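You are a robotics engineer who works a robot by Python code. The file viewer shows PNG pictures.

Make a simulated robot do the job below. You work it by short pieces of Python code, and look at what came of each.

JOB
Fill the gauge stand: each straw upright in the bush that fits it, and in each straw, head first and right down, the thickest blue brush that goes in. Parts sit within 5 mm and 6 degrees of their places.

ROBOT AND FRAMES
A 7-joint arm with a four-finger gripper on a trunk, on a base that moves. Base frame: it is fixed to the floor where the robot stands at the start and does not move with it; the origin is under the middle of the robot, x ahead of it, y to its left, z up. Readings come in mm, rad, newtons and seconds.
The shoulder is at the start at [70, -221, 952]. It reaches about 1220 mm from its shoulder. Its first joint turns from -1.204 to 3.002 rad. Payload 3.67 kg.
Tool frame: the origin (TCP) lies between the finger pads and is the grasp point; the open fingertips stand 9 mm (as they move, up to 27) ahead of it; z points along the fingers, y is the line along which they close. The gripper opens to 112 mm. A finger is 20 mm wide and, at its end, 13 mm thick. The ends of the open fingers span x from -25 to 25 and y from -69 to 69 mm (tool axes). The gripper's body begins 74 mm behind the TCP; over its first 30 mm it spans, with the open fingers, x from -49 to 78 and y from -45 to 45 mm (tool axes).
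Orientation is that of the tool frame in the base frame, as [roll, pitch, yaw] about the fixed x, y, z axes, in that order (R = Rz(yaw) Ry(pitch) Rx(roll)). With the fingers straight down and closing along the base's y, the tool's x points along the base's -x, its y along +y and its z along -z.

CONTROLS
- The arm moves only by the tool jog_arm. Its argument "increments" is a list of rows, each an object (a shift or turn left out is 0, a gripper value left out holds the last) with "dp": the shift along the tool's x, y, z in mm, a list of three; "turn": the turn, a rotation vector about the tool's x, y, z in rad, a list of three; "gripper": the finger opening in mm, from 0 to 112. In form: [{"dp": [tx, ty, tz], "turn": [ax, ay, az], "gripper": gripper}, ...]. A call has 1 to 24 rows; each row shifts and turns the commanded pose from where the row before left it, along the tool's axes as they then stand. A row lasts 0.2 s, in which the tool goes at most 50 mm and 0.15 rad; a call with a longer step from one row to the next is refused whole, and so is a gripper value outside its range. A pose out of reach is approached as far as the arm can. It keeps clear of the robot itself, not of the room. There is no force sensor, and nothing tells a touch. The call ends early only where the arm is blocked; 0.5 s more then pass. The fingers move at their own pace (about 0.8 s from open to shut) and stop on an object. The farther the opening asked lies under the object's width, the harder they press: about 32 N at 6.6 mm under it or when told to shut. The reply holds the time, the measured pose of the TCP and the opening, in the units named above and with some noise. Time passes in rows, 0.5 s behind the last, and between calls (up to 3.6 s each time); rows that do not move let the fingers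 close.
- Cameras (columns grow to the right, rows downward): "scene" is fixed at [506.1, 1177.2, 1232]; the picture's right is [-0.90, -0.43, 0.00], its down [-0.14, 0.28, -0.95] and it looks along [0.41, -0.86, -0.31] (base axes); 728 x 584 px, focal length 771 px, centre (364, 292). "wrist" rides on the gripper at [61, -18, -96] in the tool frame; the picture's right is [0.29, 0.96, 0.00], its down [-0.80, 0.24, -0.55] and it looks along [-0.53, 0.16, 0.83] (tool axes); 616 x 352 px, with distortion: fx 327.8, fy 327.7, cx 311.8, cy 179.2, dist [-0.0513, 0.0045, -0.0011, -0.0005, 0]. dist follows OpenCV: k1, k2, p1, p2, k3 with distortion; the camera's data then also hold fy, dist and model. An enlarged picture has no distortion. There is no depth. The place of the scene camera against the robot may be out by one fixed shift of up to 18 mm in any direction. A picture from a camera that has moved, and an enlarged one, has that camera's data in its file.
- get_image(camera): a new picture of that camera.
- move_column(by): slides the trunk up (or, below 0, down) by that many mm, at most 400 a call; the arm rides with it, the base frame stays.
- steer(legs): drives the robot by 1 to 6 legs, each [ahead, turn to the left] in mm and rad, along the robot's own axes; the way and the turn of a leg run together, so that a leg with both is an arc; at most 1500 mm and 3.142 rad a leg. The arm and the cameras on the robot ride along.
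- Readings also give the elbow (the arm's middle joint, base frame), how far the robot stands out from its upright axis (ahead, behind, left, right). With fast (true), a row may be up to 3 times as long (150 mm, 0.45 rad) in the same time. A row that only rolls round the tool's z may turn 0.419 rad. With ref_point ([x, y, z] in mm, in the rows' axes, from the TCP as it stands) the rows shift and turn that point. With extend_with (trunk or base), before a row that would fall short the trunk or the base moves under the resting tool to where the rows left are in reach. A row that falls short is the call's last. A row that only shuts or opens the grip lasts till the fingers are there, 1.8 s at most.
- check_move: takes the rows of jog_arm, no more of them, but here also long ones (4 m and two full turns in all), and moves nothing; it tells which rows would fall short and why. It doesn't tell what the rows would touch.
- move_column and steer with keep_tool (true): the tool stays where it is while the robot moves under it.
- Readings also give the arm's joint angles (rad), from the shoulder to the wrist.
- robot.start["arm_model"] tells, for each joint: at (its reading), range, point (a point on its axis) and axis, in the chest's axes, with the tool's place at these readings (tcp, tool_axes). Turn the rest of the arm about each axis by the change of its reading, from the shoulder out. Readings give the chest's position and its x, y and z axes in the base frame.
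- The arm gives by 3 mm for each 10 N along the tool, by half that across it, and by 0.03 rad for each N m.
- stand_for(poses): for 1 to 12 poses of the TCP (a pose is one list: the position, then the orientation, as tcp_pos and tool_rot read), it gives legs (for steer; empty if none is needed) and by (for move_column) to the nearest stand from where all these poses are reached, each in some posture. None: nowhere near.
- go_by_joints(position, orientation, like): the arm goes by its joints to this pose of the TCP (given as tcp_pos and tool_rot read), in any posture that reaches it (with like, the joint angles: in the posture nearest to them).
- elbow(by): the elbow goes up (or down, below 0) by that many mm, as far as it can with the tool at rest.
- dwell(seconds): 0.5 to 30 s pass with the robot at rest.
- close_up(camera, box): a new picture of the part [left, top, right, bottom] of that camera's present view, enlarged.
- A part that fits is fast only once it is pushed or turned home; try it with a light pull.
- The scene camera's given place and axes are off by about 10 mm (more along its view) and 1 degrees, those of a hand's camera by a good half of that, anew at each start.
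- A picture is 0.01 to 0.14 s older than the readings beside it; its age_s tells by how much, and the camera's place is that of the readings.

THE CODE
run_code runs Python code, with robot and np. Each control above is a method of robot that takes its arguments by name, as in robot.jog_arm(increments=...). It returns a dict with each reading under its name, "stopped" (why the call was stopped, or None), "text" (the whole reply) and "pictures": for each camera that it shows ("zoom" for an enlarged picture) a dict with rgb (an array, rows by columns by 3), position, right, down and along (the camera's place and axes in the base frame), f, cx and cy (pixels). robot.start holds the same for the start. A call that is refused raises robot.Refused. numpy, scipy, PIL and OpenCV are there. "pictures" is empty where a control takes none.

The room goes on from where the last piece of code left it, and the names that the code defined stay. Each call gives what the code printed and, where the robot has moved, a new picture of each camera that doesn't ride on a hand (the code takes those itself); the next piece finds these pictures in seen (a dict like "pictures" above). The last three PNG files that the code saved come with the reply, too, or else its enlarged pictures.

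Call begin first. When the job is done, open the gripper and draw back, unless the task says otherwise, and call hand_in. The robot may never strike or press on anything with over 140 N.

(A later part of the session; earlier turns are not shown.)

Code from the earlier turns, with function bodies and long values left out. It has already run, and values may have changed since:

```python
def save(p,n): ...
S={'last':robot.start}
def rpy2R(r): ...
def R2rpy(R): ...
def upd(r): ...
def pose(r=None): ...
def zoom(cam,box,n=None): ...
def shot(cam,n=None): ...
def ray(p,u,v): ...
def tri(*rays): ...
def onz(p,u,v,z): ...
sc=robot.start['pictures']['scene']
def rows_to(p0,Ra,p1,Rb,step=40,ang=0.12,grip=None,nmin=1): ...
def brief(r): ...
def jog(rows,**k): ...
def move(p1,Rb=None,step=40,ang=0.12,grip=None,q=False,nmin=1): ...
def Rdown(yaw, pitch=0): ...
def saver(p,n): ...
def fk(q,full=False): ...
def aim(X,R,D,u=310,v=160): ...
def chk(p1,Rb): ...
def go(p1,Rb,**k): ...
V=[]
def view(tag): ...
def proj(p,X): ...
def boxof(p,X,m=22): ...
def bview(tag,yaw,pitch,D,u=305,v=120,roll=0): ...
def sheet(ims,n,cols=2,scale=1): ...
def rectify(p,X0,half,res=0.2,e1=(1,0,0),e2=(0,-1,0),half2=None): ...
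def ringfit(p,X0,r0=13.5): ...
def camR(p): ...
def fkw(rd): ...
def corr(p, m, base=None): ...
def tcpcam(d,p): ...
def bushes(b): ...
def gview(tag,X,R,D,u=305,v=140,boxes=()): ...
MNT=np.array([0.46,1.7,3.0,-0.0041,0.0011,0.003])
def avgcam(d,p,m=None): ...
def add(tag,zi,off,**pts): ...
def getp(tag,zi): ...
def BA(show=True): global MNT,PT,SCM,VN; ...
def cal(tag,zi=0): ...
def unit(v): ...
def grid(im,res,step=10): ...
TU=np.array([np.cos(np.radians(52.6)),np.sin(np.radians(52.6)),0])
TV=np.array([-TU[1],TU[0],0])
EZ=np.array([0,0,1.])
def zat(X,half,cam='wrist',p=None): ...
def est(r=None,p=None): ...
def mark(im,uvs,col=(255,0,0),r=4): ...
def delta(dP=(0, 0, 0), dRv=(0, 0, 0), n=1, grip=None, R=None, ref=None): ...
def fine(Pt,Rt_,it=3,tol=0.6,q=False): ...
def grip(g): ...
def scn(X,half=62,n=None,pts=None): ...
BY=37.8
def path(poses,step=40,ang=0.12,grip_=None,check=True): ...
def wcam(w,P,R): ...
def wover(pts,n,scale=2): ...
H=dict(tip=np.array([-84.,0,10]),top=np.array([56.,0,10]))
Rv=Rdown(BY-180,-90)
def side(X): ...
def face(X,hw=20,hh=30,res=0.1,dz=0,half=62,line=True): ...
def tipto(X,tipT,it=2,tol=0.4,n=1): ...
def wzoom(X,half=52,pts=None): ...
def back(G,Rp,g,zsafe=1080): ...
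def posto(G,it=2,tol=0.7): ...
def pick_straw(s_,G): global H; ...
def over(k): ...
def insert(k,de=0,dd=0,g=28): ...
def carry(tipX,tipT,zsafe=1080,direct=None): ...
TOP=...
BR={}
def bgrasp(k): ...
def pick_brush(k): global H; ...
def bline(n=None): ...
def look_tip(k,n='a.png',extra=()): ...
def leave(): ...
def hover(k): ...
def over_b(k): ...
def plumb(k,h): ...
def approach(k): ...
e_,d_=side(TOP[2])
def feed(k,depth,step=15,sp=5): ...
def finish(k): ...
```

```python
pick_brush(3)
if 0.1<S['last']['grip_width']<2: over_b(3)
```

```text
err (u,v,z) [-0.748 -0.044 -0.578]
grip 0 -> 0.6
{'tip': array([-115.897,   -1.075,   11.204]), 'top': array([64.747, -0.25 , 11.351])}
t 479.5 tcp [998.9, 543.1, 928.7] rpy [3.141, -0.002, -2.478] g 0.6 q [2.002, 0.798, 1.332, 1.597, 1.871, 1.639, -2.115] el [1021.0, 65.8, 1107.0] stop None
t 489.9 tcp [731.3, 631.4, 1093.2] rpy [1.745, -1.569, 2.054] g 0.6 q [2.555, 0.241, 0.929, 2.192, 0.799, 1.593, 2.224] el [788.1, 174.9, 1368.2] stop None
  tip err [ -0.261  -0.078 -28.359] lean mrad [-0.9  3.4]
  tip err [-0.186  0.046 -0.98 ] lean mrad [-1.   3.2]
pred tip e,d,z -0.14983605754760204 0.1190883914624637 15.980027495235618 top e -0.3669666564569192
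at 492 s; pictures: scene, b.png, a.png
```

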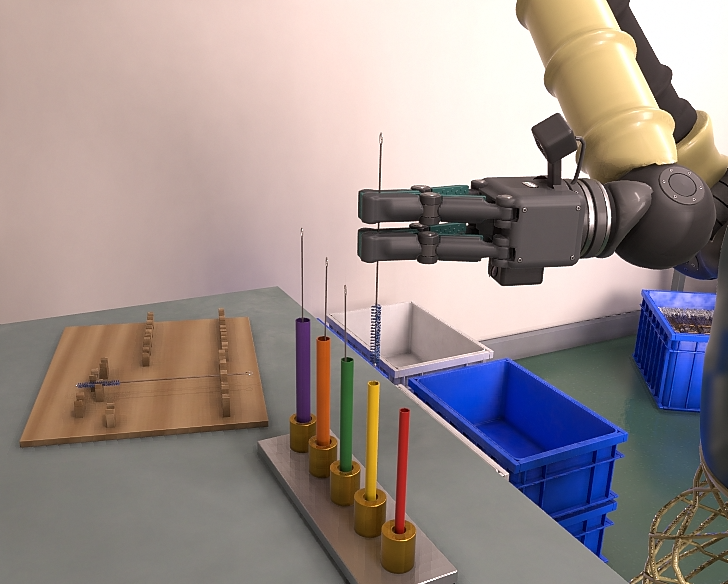

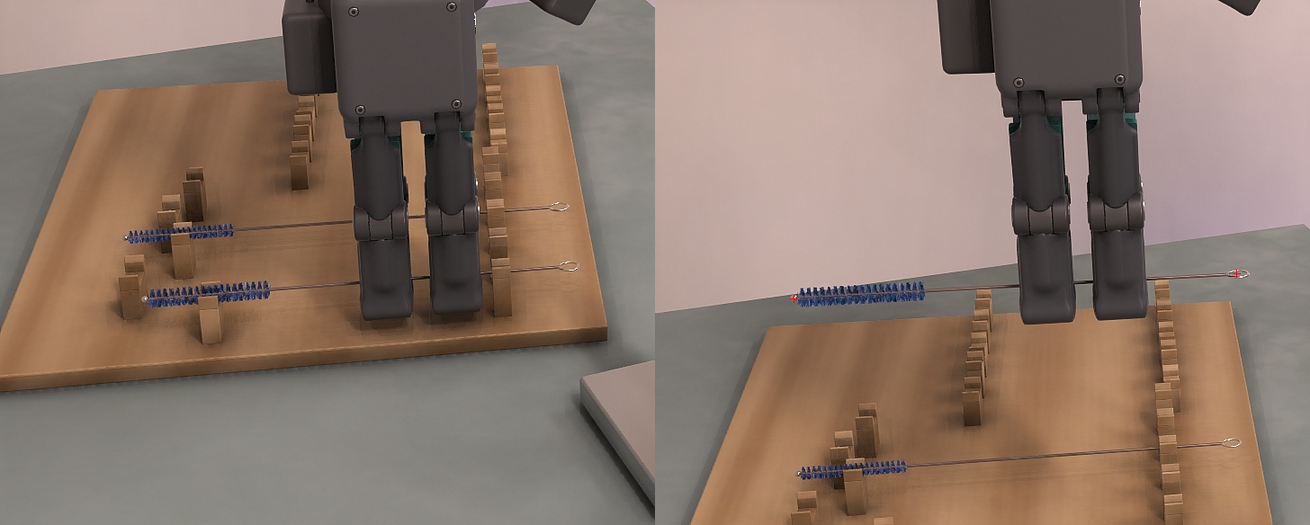

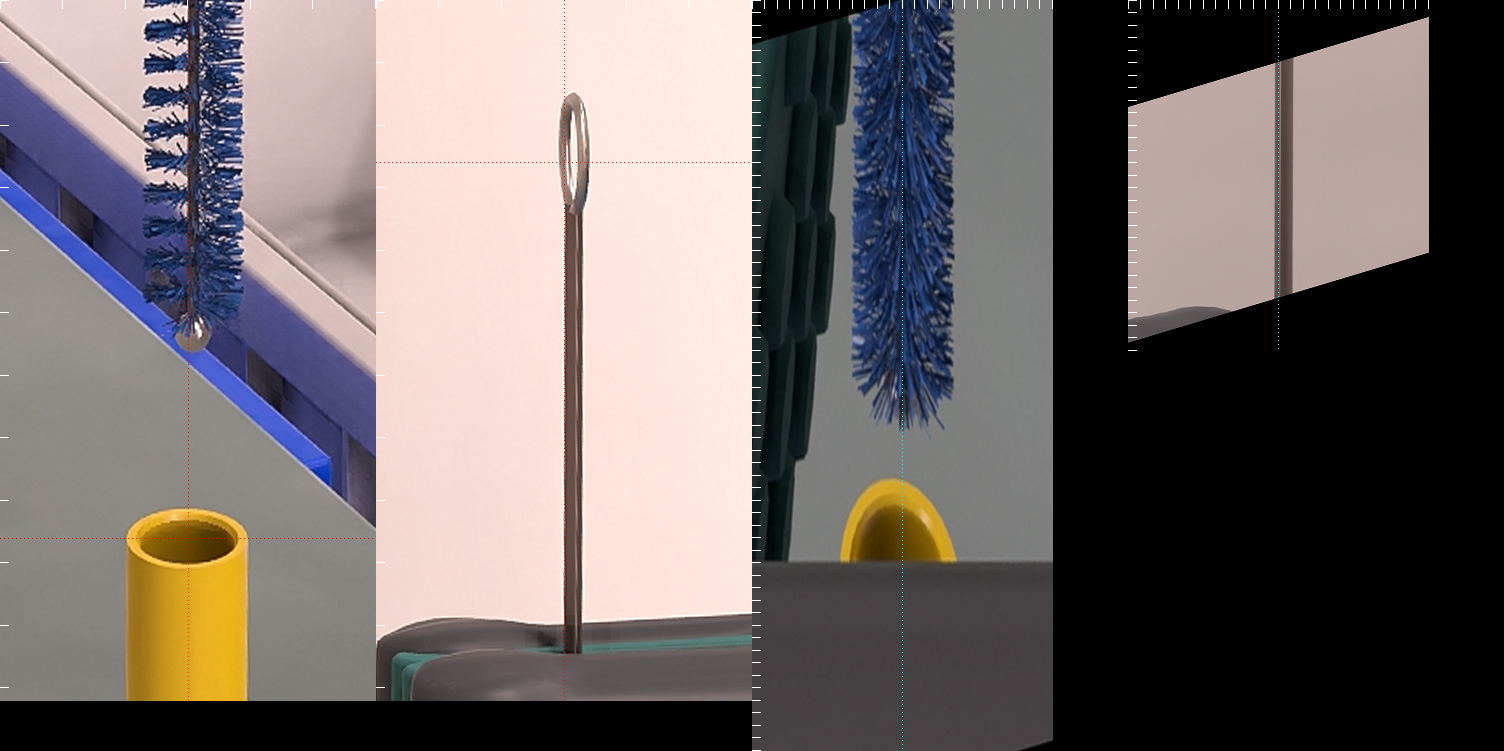

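```python
H['tip']+=[0.5,0.1,-0.5];H['top']+=[0.6,0.1,-1.1]
e_,d_=side(TOP[3])
delta(-e_*0.4-d_*0.2+[0,0,-14],n=5)
upd(robot.dwell(seconds=0.5))
look_tip(3,extra=bline()[:1]);
```

```text
pred tip e,d,z [ 1.489 -0.175  3.718] lean [-3.27   3.524]
at 494 s; pictures: scene, a.png
```

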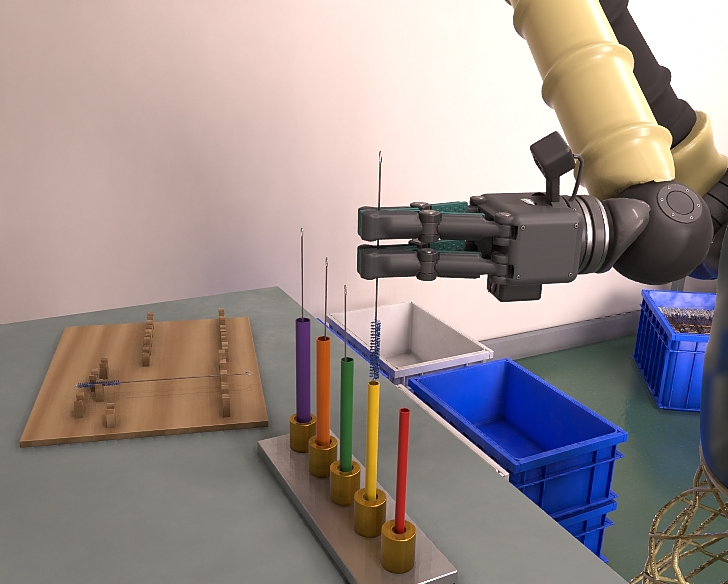

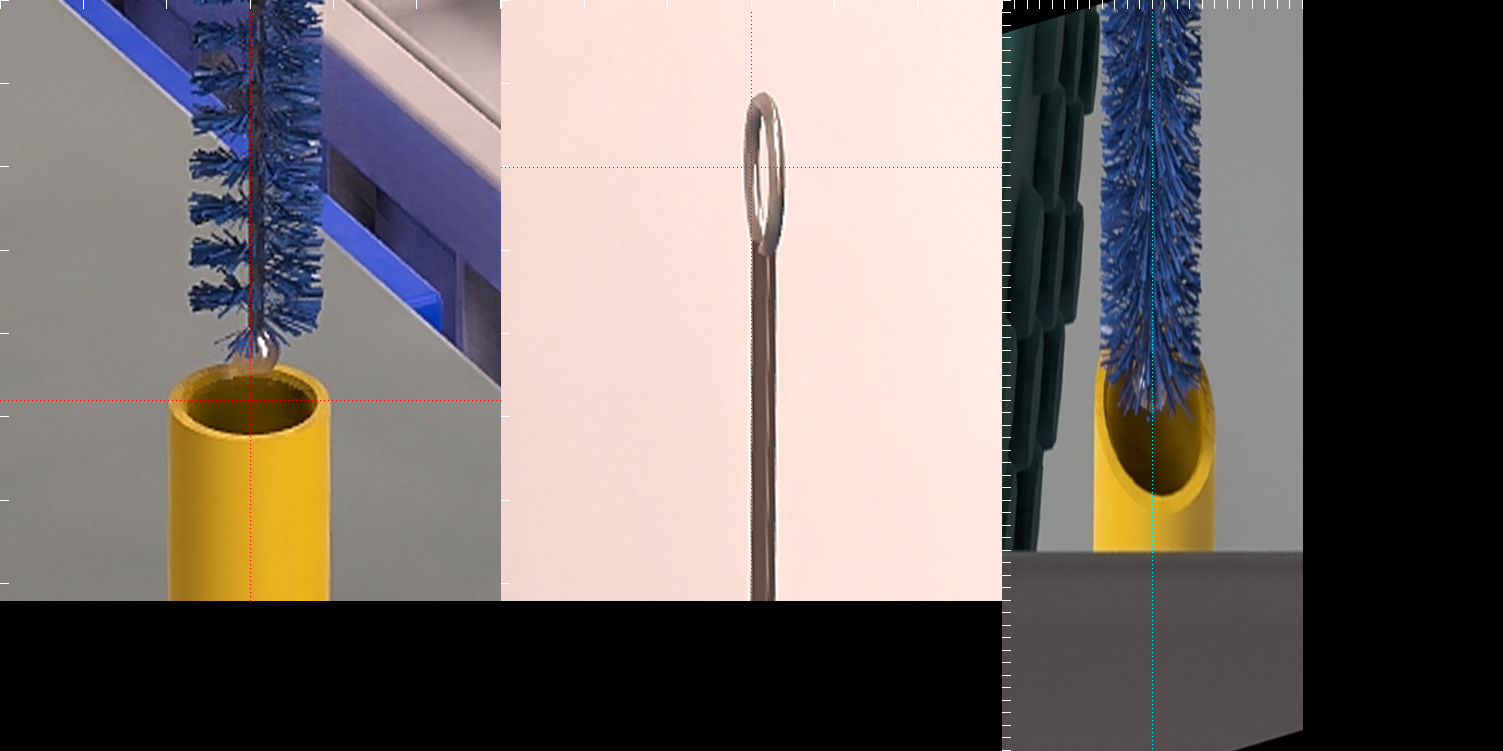

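```python
delta(-e_*0.4+d_*0.2+[0,0,-11],n=6)
look_tip(3,extra=bline()[:1]);
```

```text
pred tip e,d,z [-0.557 -0.609 -7.171] lean [-3.376  2.439]
at 496 s; pictures: scene, a.png
```

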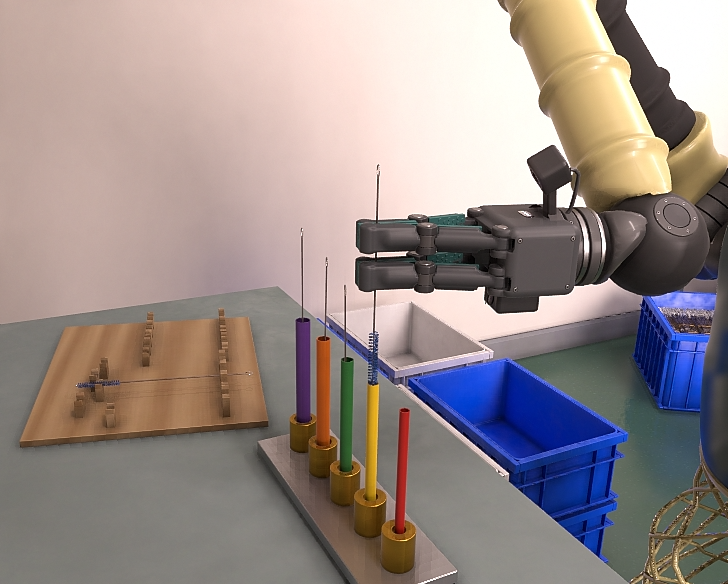

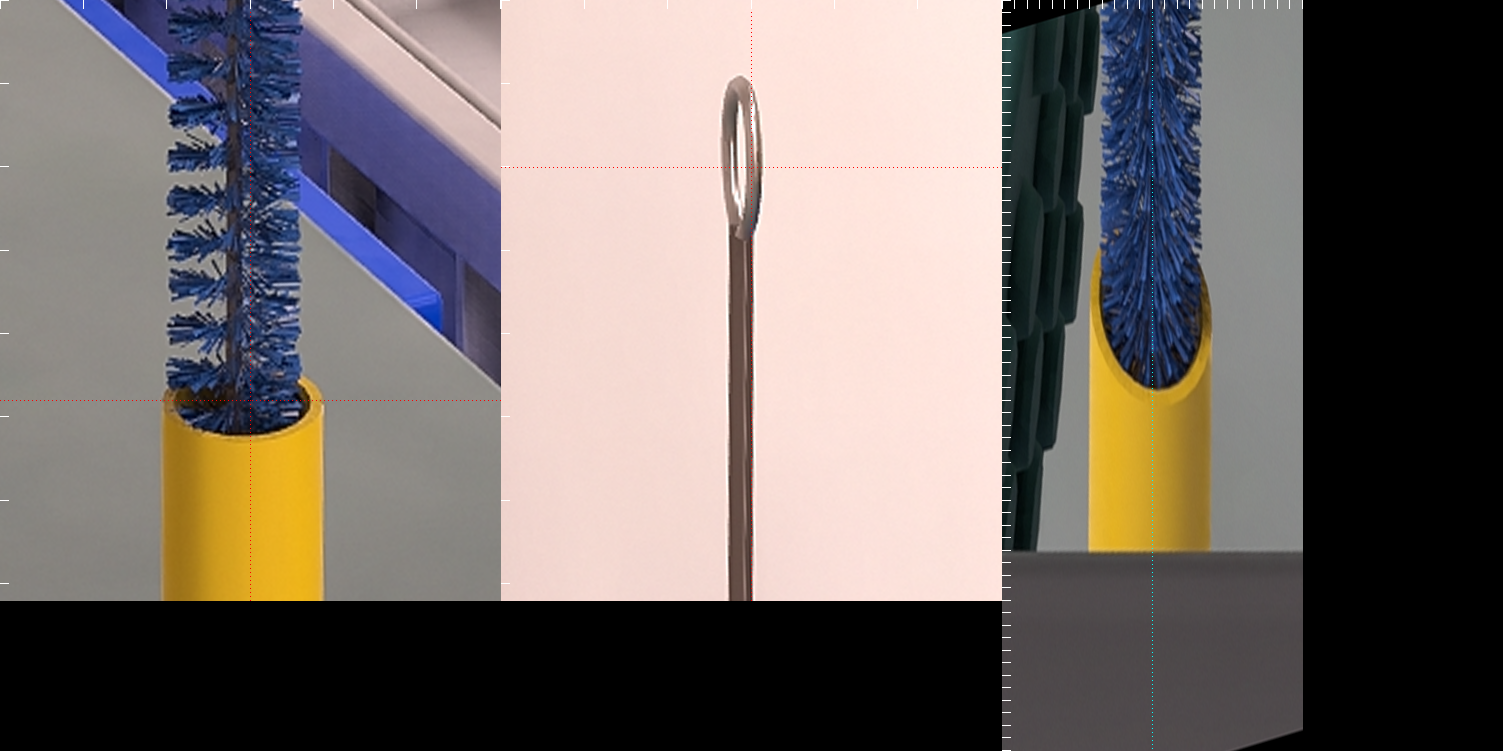

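```python
finish(3)
```

```text
tip [ -0.032   0.137 -22.253] lean [-3.587  3.432] g 0.6
tip [  0.226  -0.196 -36.906] lean [-3.249  2.711] g 0.6
tip [ -0.566   0.994 -52.537] lean [-3.54   1.473] g 0.6
tip [  0.828   0.067 -67.712] lean [-3.024  2.77 ] g 0.6
tip [ -0.865  -0.305 -82.721] lean [-3.143  3.051] g 0.6
loop above mouth [-1.433  0.246 98.021] right down would be 41.04515077303947
grip 20 -> 20.0
at 507 s; pictures: scene, a.png
```

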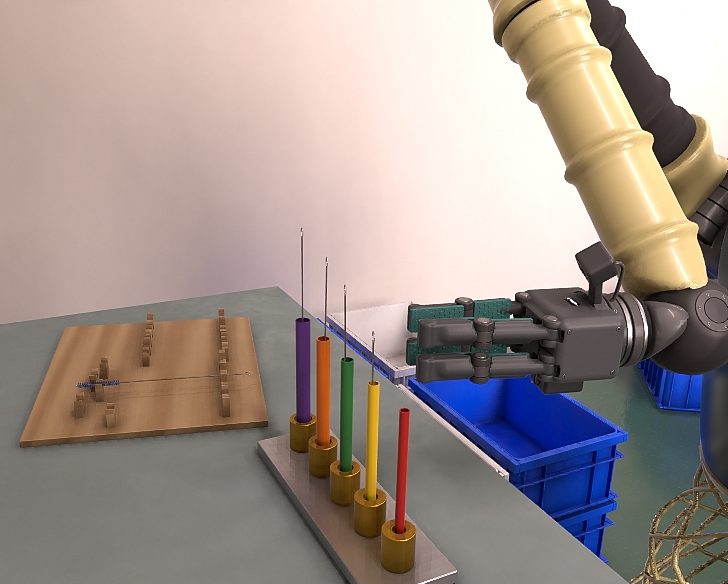

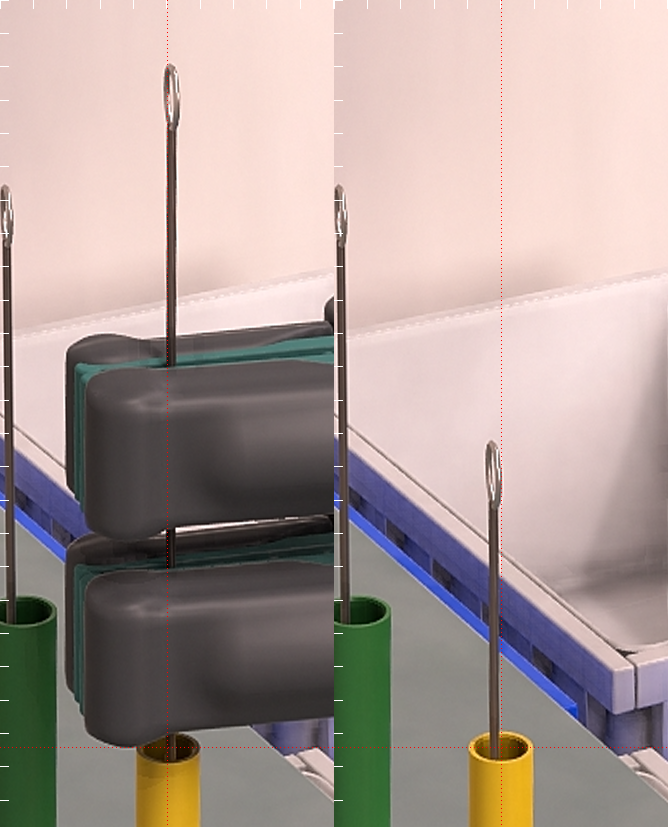

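```python
hover(4)
```

```text
t 508.3 tcp [692.6, 603.0, 1140.1] rpy [-0.872, -1.565, -1.613] g 20.0 q [2.62, 0.262, 1.028, 2.225, 0.897, 1.635, 2.169] el [776.5, 143.4, 1384.0] stop None
t 517.5 tcp [1039.7, 491.3, 877.6] rpy [-3.137, -0.002, -2.478] g 13.9 q [1.995, 0.908, 1.269, 1.658, 1.829, 1.592, -2.176] el [1028.8, 12.2, 1084.7] stop None
  err (u,v,z) [  0.859   1.319 -28.915]
  err (u,v,z) [-1.428  0.298 -1.108]
  err (u,v,z) [-0.065 -1.163 -0.442]
at 521 s; pictures: scene, a.png, b.png
```

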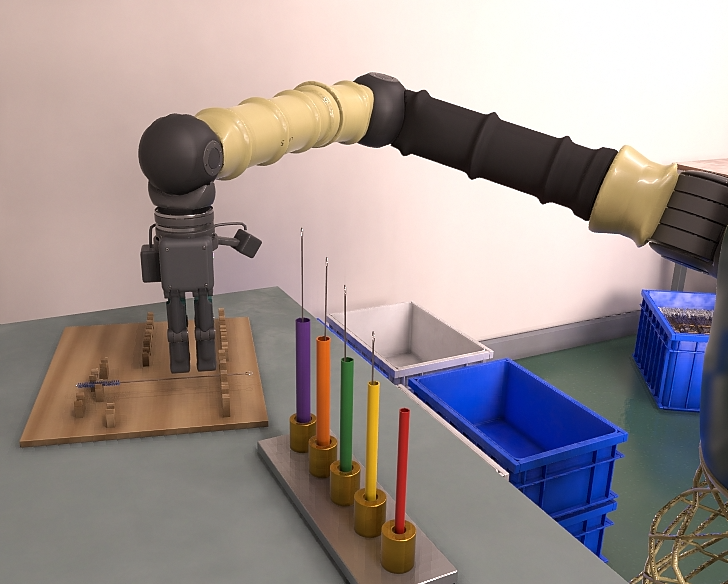

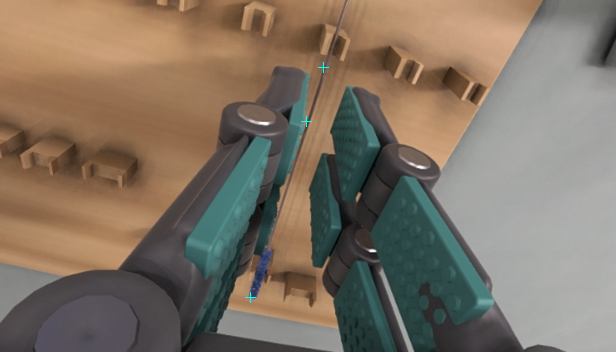

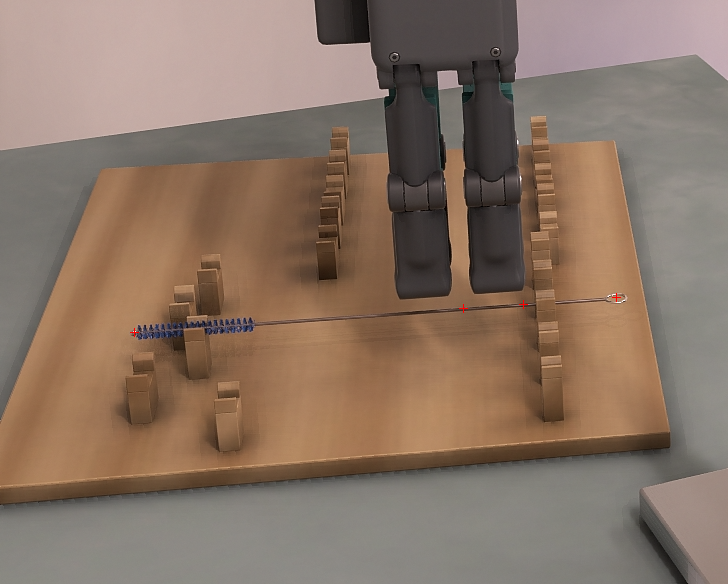

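```python
pick_brush(4)
if 0.1<S['last']['grip_width']<2: over_b(4)
```

```text
err (u,v,z) [-1.248  0.791  0.596]
  err (u,v,z) [0.268 0.258 0.537]
grip 0 -> 0.8
{'tip': array([-132.955,   -0.444,   10.509]), 'top': array([63.921,  0.578, 11.246])}
t 526.8 tcp [1038.8, 492.1, 930.2] rpy [-3.139, -0.003, -2.479] g 0.8 q [2.044, 0.888, 1.29, 1.621, 1.868, 1.655, -2.187] el [1023.7, 17.9, 1102.8] stop None
t 537.1 tcp [688.1, 662.8, 1108.3] rpy [0.816, -1.566, 2.987] g 0.8 q [2.557, 0.154, 0.981, 2.115, 0.867, 1.602, 2.21] el [751.6, 201.8, 1372.6] stop None
  tip err [  3.491   0.064 -26.014] lean mrad [-0.2  1.5]
  tip err [-0.986  0.611 -0.674] lean mrad [-0.7  2. ]
pred tip e,d,z -0.6882208320765189 0.9341099021872126 15.674350014163338 top e -1.4083626174377442
at 539 s; pictures: scene, b.png, a.png
```

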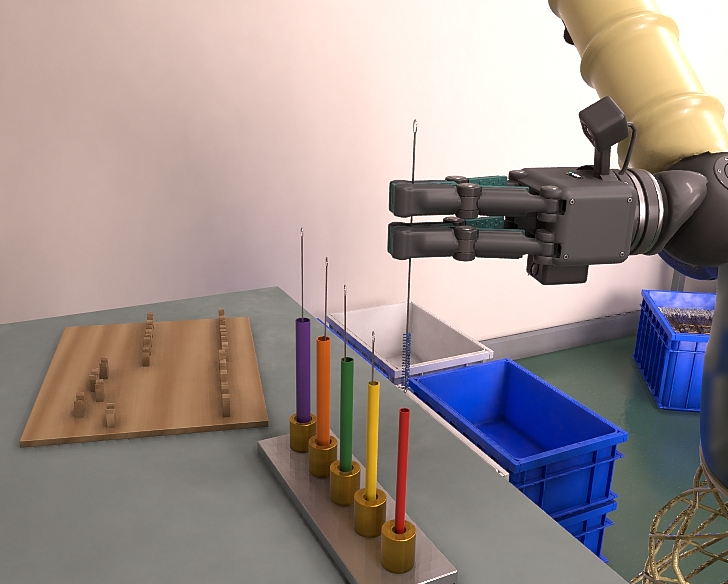

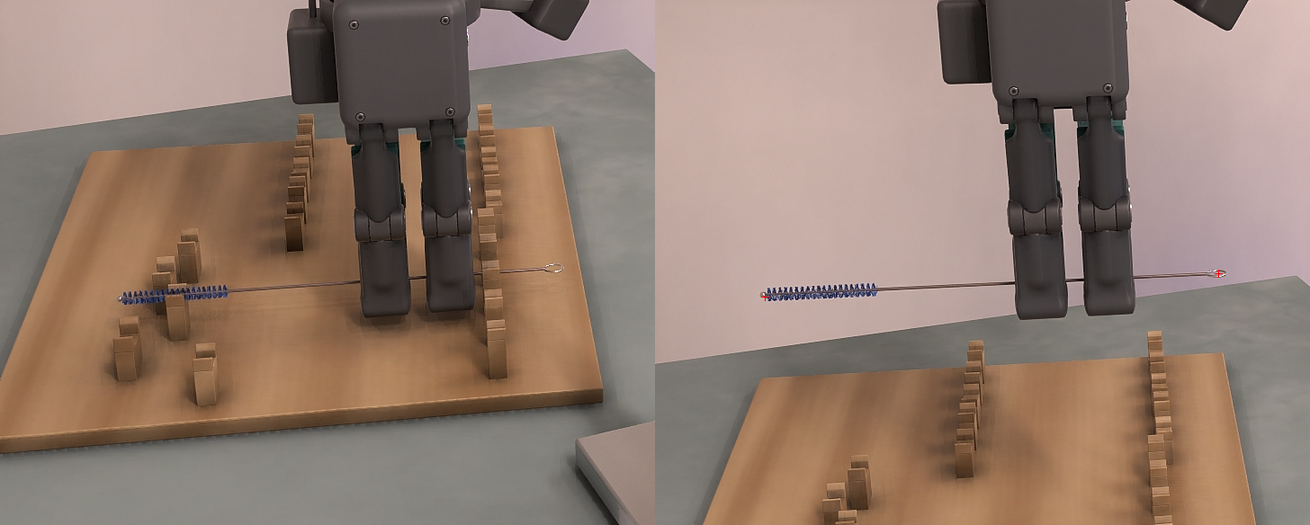

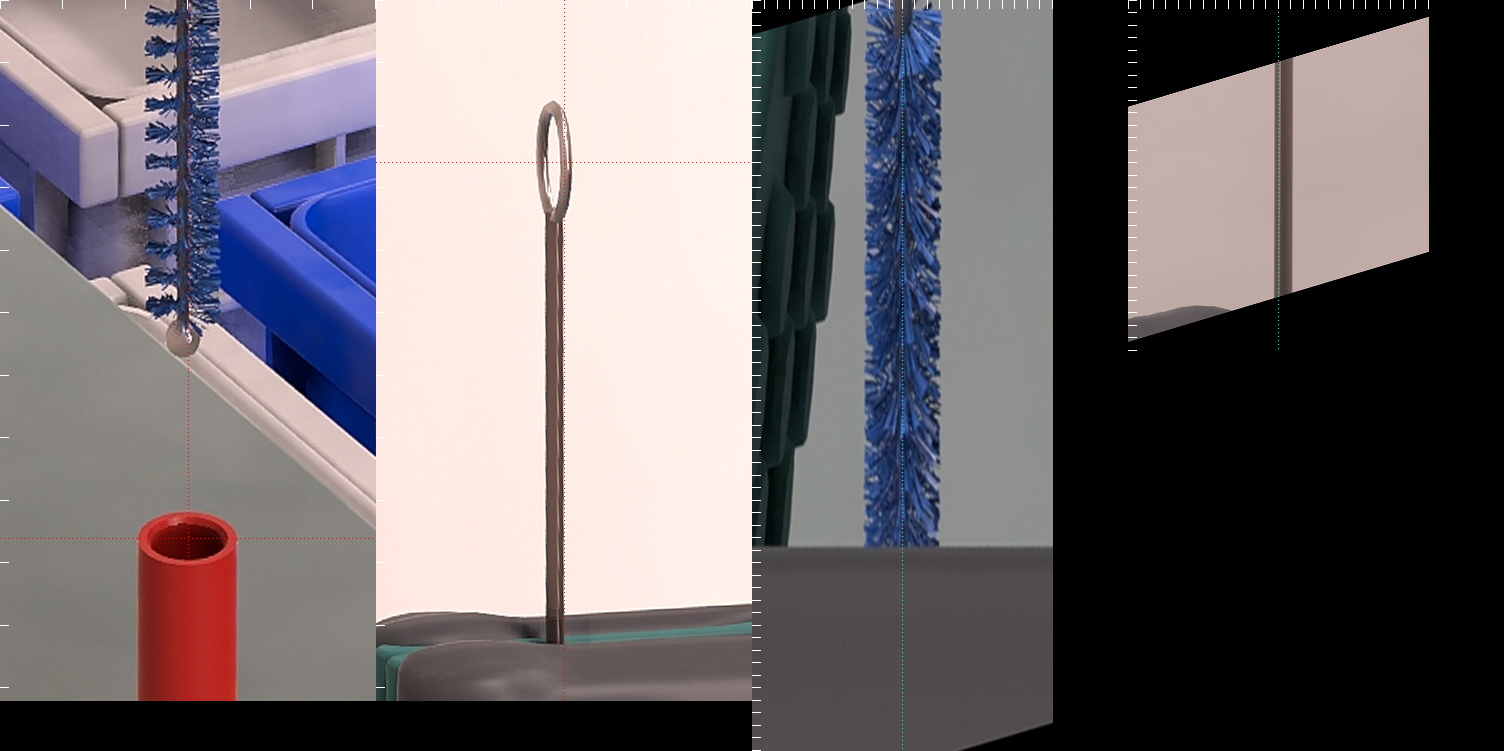

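```python
H['tip']+=[0.0,0.1,-0.3];H['top']+=[0.0,0.1,-0.6]
e_,d_=side(TOP[4])
delta(e_*0.4-d_*0.7+[0,0,-8],n=4);look_tip(4,None)
delta([0,0,-4.5],n=3)
look_tip(4,extra=bline()[:1]);
```

```text
pred tip e,d,z [-1.504  1.19   9.116] lean [1.313 4.509]
pred tip e,d,z [-0.769  1.17   4.395] lean [2.128 3.959]
at 542 s; pictures: scene, a.png
```

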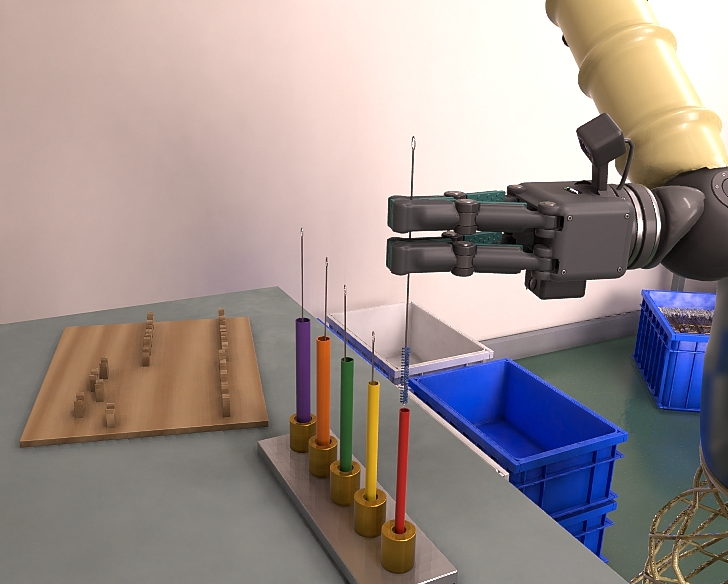

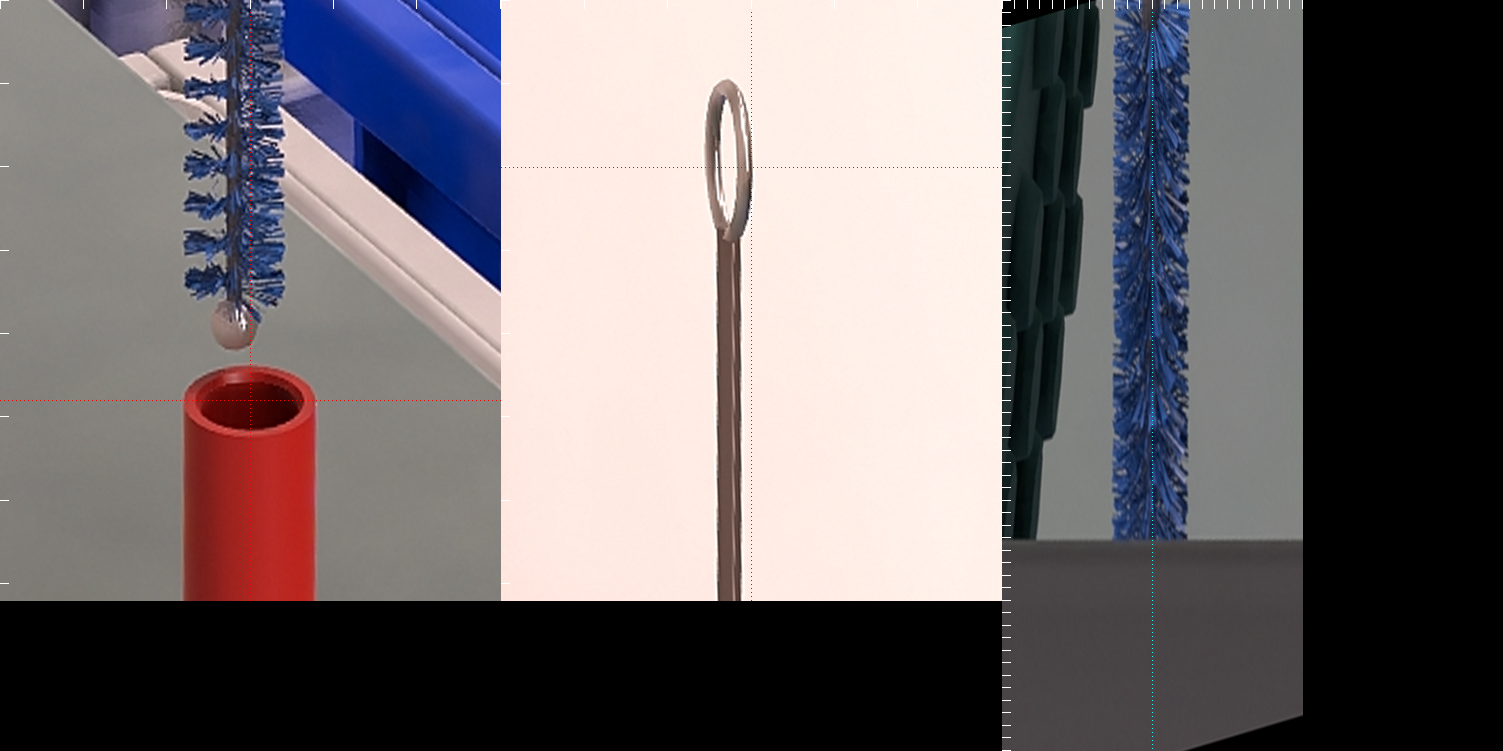

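```python
def nb(k,j):
    # neighbour mouth j as seen by the wrist, assuming the tip is exactly over mouth k
    w=shot('wrist');P,R=est(p=w);tp=P+R@H['tip'];P2=P+(TOP[k]-tp)*[1,1,0]
    wq=wcam(w,P2,R);zs=zat(TOP[j],52,p=wq);q=wcam(zs,P2,R)
    im=rectify(q,TOP[j]-EZ*8,12,0.06,R[:,1],-EZ,18);im[::4,200]=(0,255,255);return grid(im,0.06,1)
delta(e_*0.9-d_*1.0+[0,0,-2.2],n=2)
upd(robot.dwell(seconds=0.5))
look_tip(4,extra=[nb(4,3)]);
```

```text
pred tip e,d,z [-0.092 -0.015  2.556] lean [1.359 3.951]
at 544 s; pictures: scene, a.png
```

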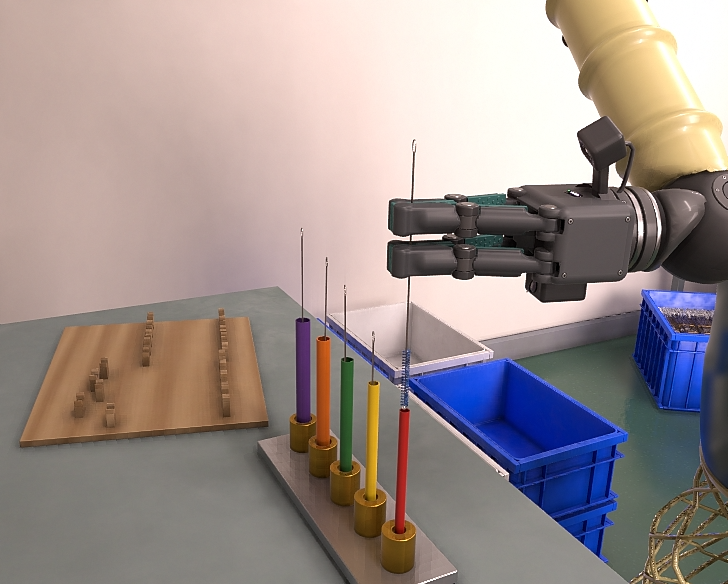

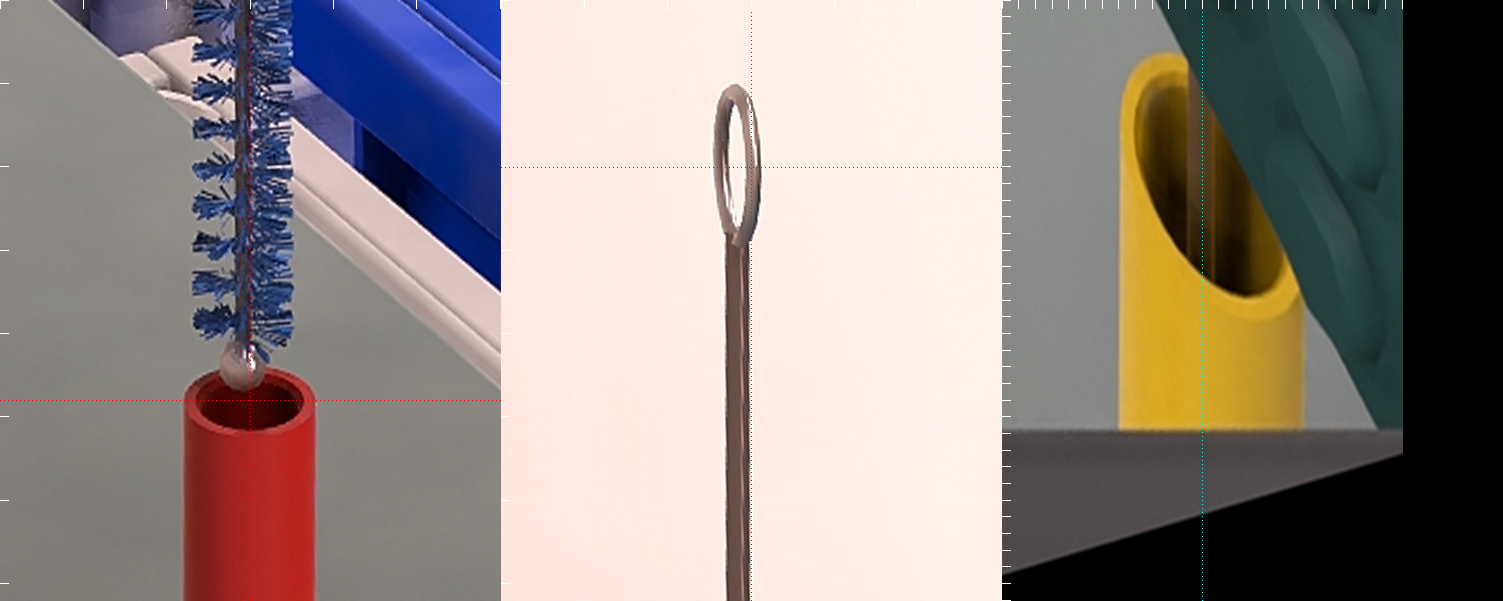

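```python
delta(e_*0.35+d_*0.25+[0,0,-3],n=3);delta([0,0,-6],n=4)
look_tip(4,extra=bline()[:1]);
```

```text
pred tip e,d,z [ 0.058  0.412 -6.287] lean [0.767 3.341]
at 546 s; pictures: scene, a.png
```

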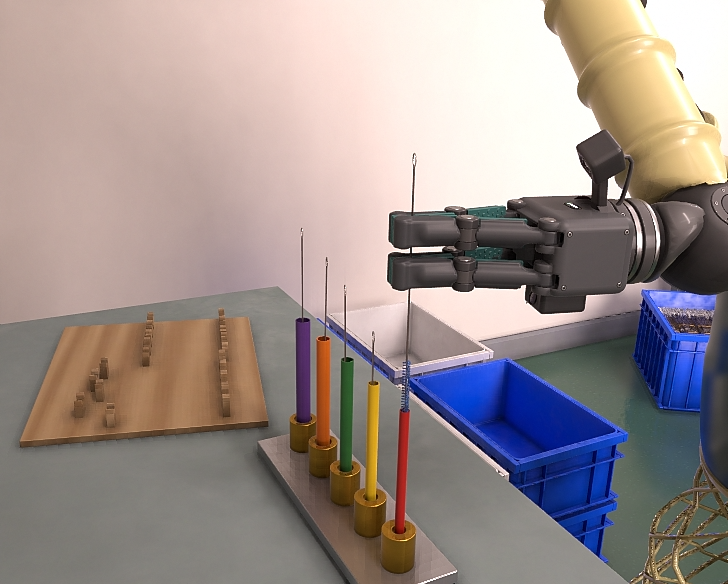

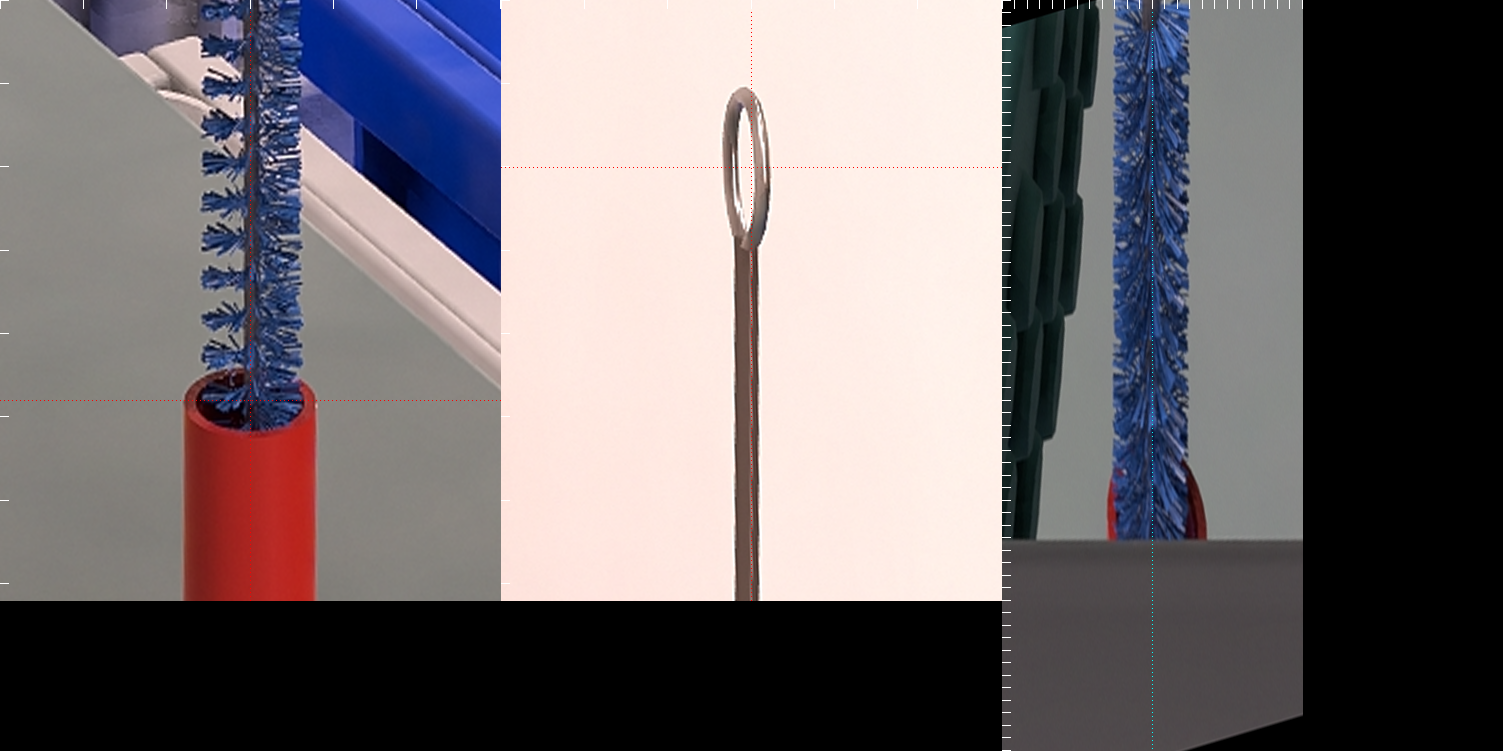

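```python
finish(4)
```

```text
tip [ -1.439   0.418 -21.327] lean [1.16  4.329] g 0.8
tip [  0.067  -0.439 -36.676] lean [0.927 4.585] g 0.8
tip [ -0.129   0.685 -51.88 ] lean [1.083 3.858] g 0.8
tip [  0.128   0.601 -66.55 ] lean [1.242 3.253] g 0.8
tip [  0.009  -1.205 -81.331] lean [1.111 4.219] g 0.8
tip [  0.192   1.1   -96.894] lean [0.418 5.508] g 0.8
tip [   0.079    0.412 -100.479] lean [0.629 3.825] g 0.8
loop above mouth [ 0.203  1.165 96.395] right down would be 57.27994752794058
grip 20 -> 20.1
at 560 s; pictures: scene, a.png
```

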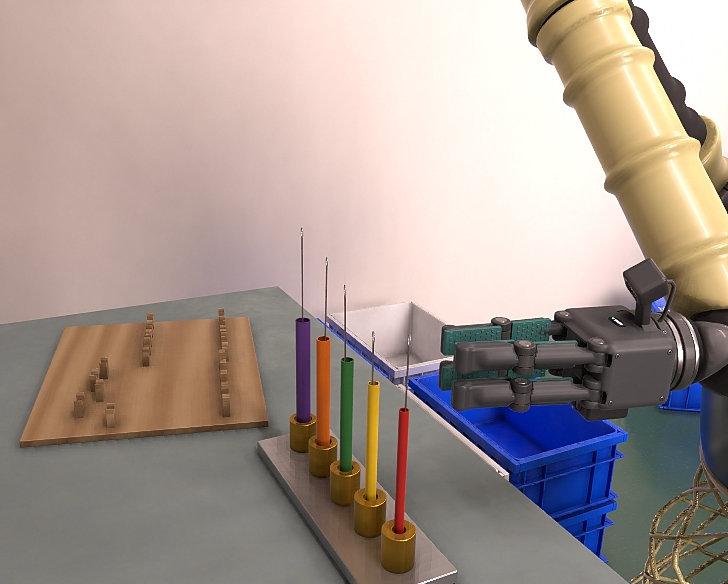

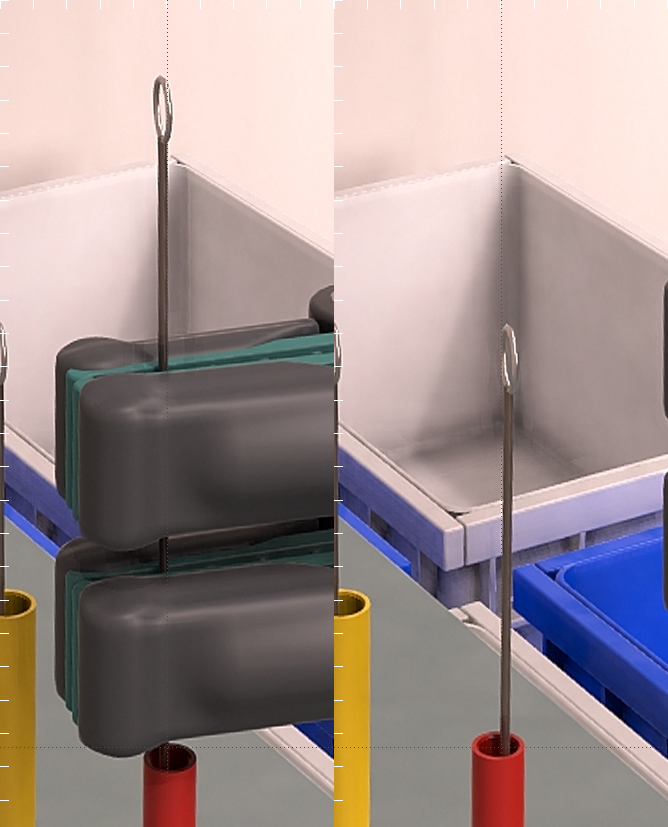

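```python
Xc=TOP[2]+EZ*0
P,R=pose();path([(P+EZ*130,Rv)])
Rf=Rdown(BY-180,-85)
r=path([(TOP[2]-TU*150+EZ*130,Rf)],grip_=112)
upd(robot.dwell(seconds=2));d=view('fin');VD={d['tag']:d for d in V};save(d['pic'],'b.png')
ims=[];ims2=[]
for k in range(5):
    hh=BR[k]['len']-139.6
    e_,d_=side(TOP[k]);q=scn(TOP[k]-EZ*10,190);im=rectify(q,TOP[k]-EZ*15,16,0.3,e_,-EZ,125)
    c_=im.shape[1]//2;im[::5,c_]=(255,0,0)
    for z_ in (hh,0,-109): im[int(round((110-z_)/0.3)),::3]=(255,0,0)
    ims.append(im)
    zs=zat(TOP[k]+EZ*hh/2,150,p=corr(d['pic'],MNT));d['zooms'].append(zs)
    im=rectify(cal('fin',k),TOP[k]-EZ*15,16,0.3,-TV,-EZ,125);im[::5,c_]=(0,255,255)
    for z_ in (hh,0,-109): im[int(round((110-z_)/0.3)),::3]=(0,255,255)
    ims2.append(im)
sheet(ims+ims2,'a.png',10,1.2)
```

```text
t 561.0 tcp [651.7, 633.0, 1095.6] rpy [-0.768, -1.566, -1.713] g 20.1 q [2.557, 0.134, 1.037, 2.187, 0.909, 1.689, 2.258] el [741.9, 207.4, 1377.1] stop None
t 562.3 tcp [688.9, 487.2, 1063.6] rpy [3.073, -1.487, 0.73] g 111.6 q [2.641, 0.349, 1.031, 2.512, 0.967, 1.724, 2.316] el [801.3, 106.3, 1377.4] stop None
at 564 s; pictures: scene, b.png, a.png
```

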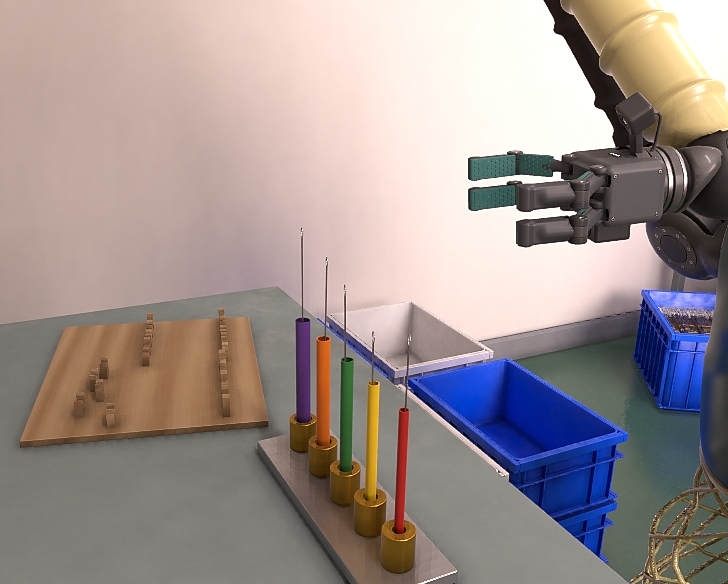

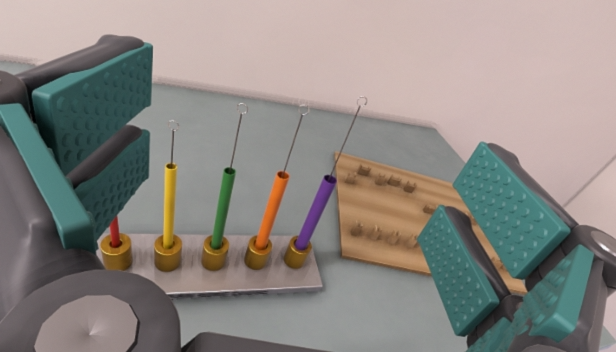

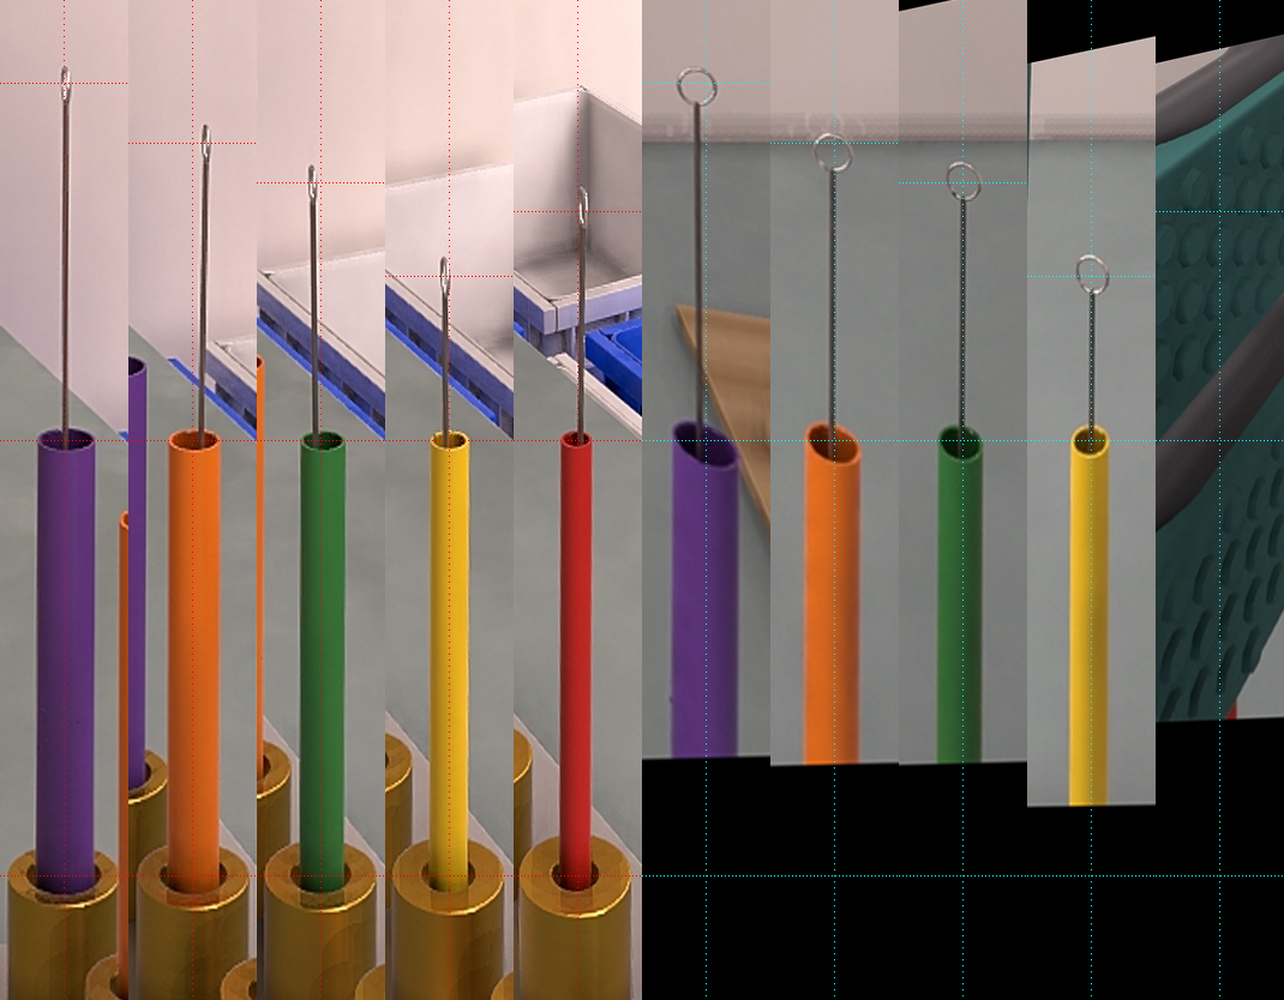

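```python
r=path([(TOP[3]-TU*165+TV*10+EZ*140,Rf)])
upd(robot.dwell(seconds=5));d=view('fin2');VD={d['tag']:d for d in V};save(d['pic'],'b.png')
k=4;hh=BR[k]['len']-139.6
d['zooms'].append(zat(TOP[k]+EZ*0,150,p=corr(d['pic'],MNT)))
im=rectify(cal('fin2',0),TOP[k]-EZ*15,16,0.3,-TV,-EZ,125);im[::5,im.shape[1]//2]=(0,255,255)
for z_ in (hh,0,-109): im[int(round((110-z_)/0.3)),::3]=(0,255,255)
now=shot('scene');df=np.abs(np.asarray(now['rgb']).astype(int)-np.asarray(sc['rgb']).astype(int)).clip(0,80)*3
sheet([df,im],'a.png',2)
```

```text
t 565.2 tcp [630.0, 513.4, 1078.2] rpy [-3.089, -1.48, 0.612] g 111.6 q [2.641, 0.229, 1.133, 2.431, 1.086, 1.744, 2.34] el [754.5, 146.7, 1398.6] stop None
at 570 s; pictures: scene, b.png, a.png
```

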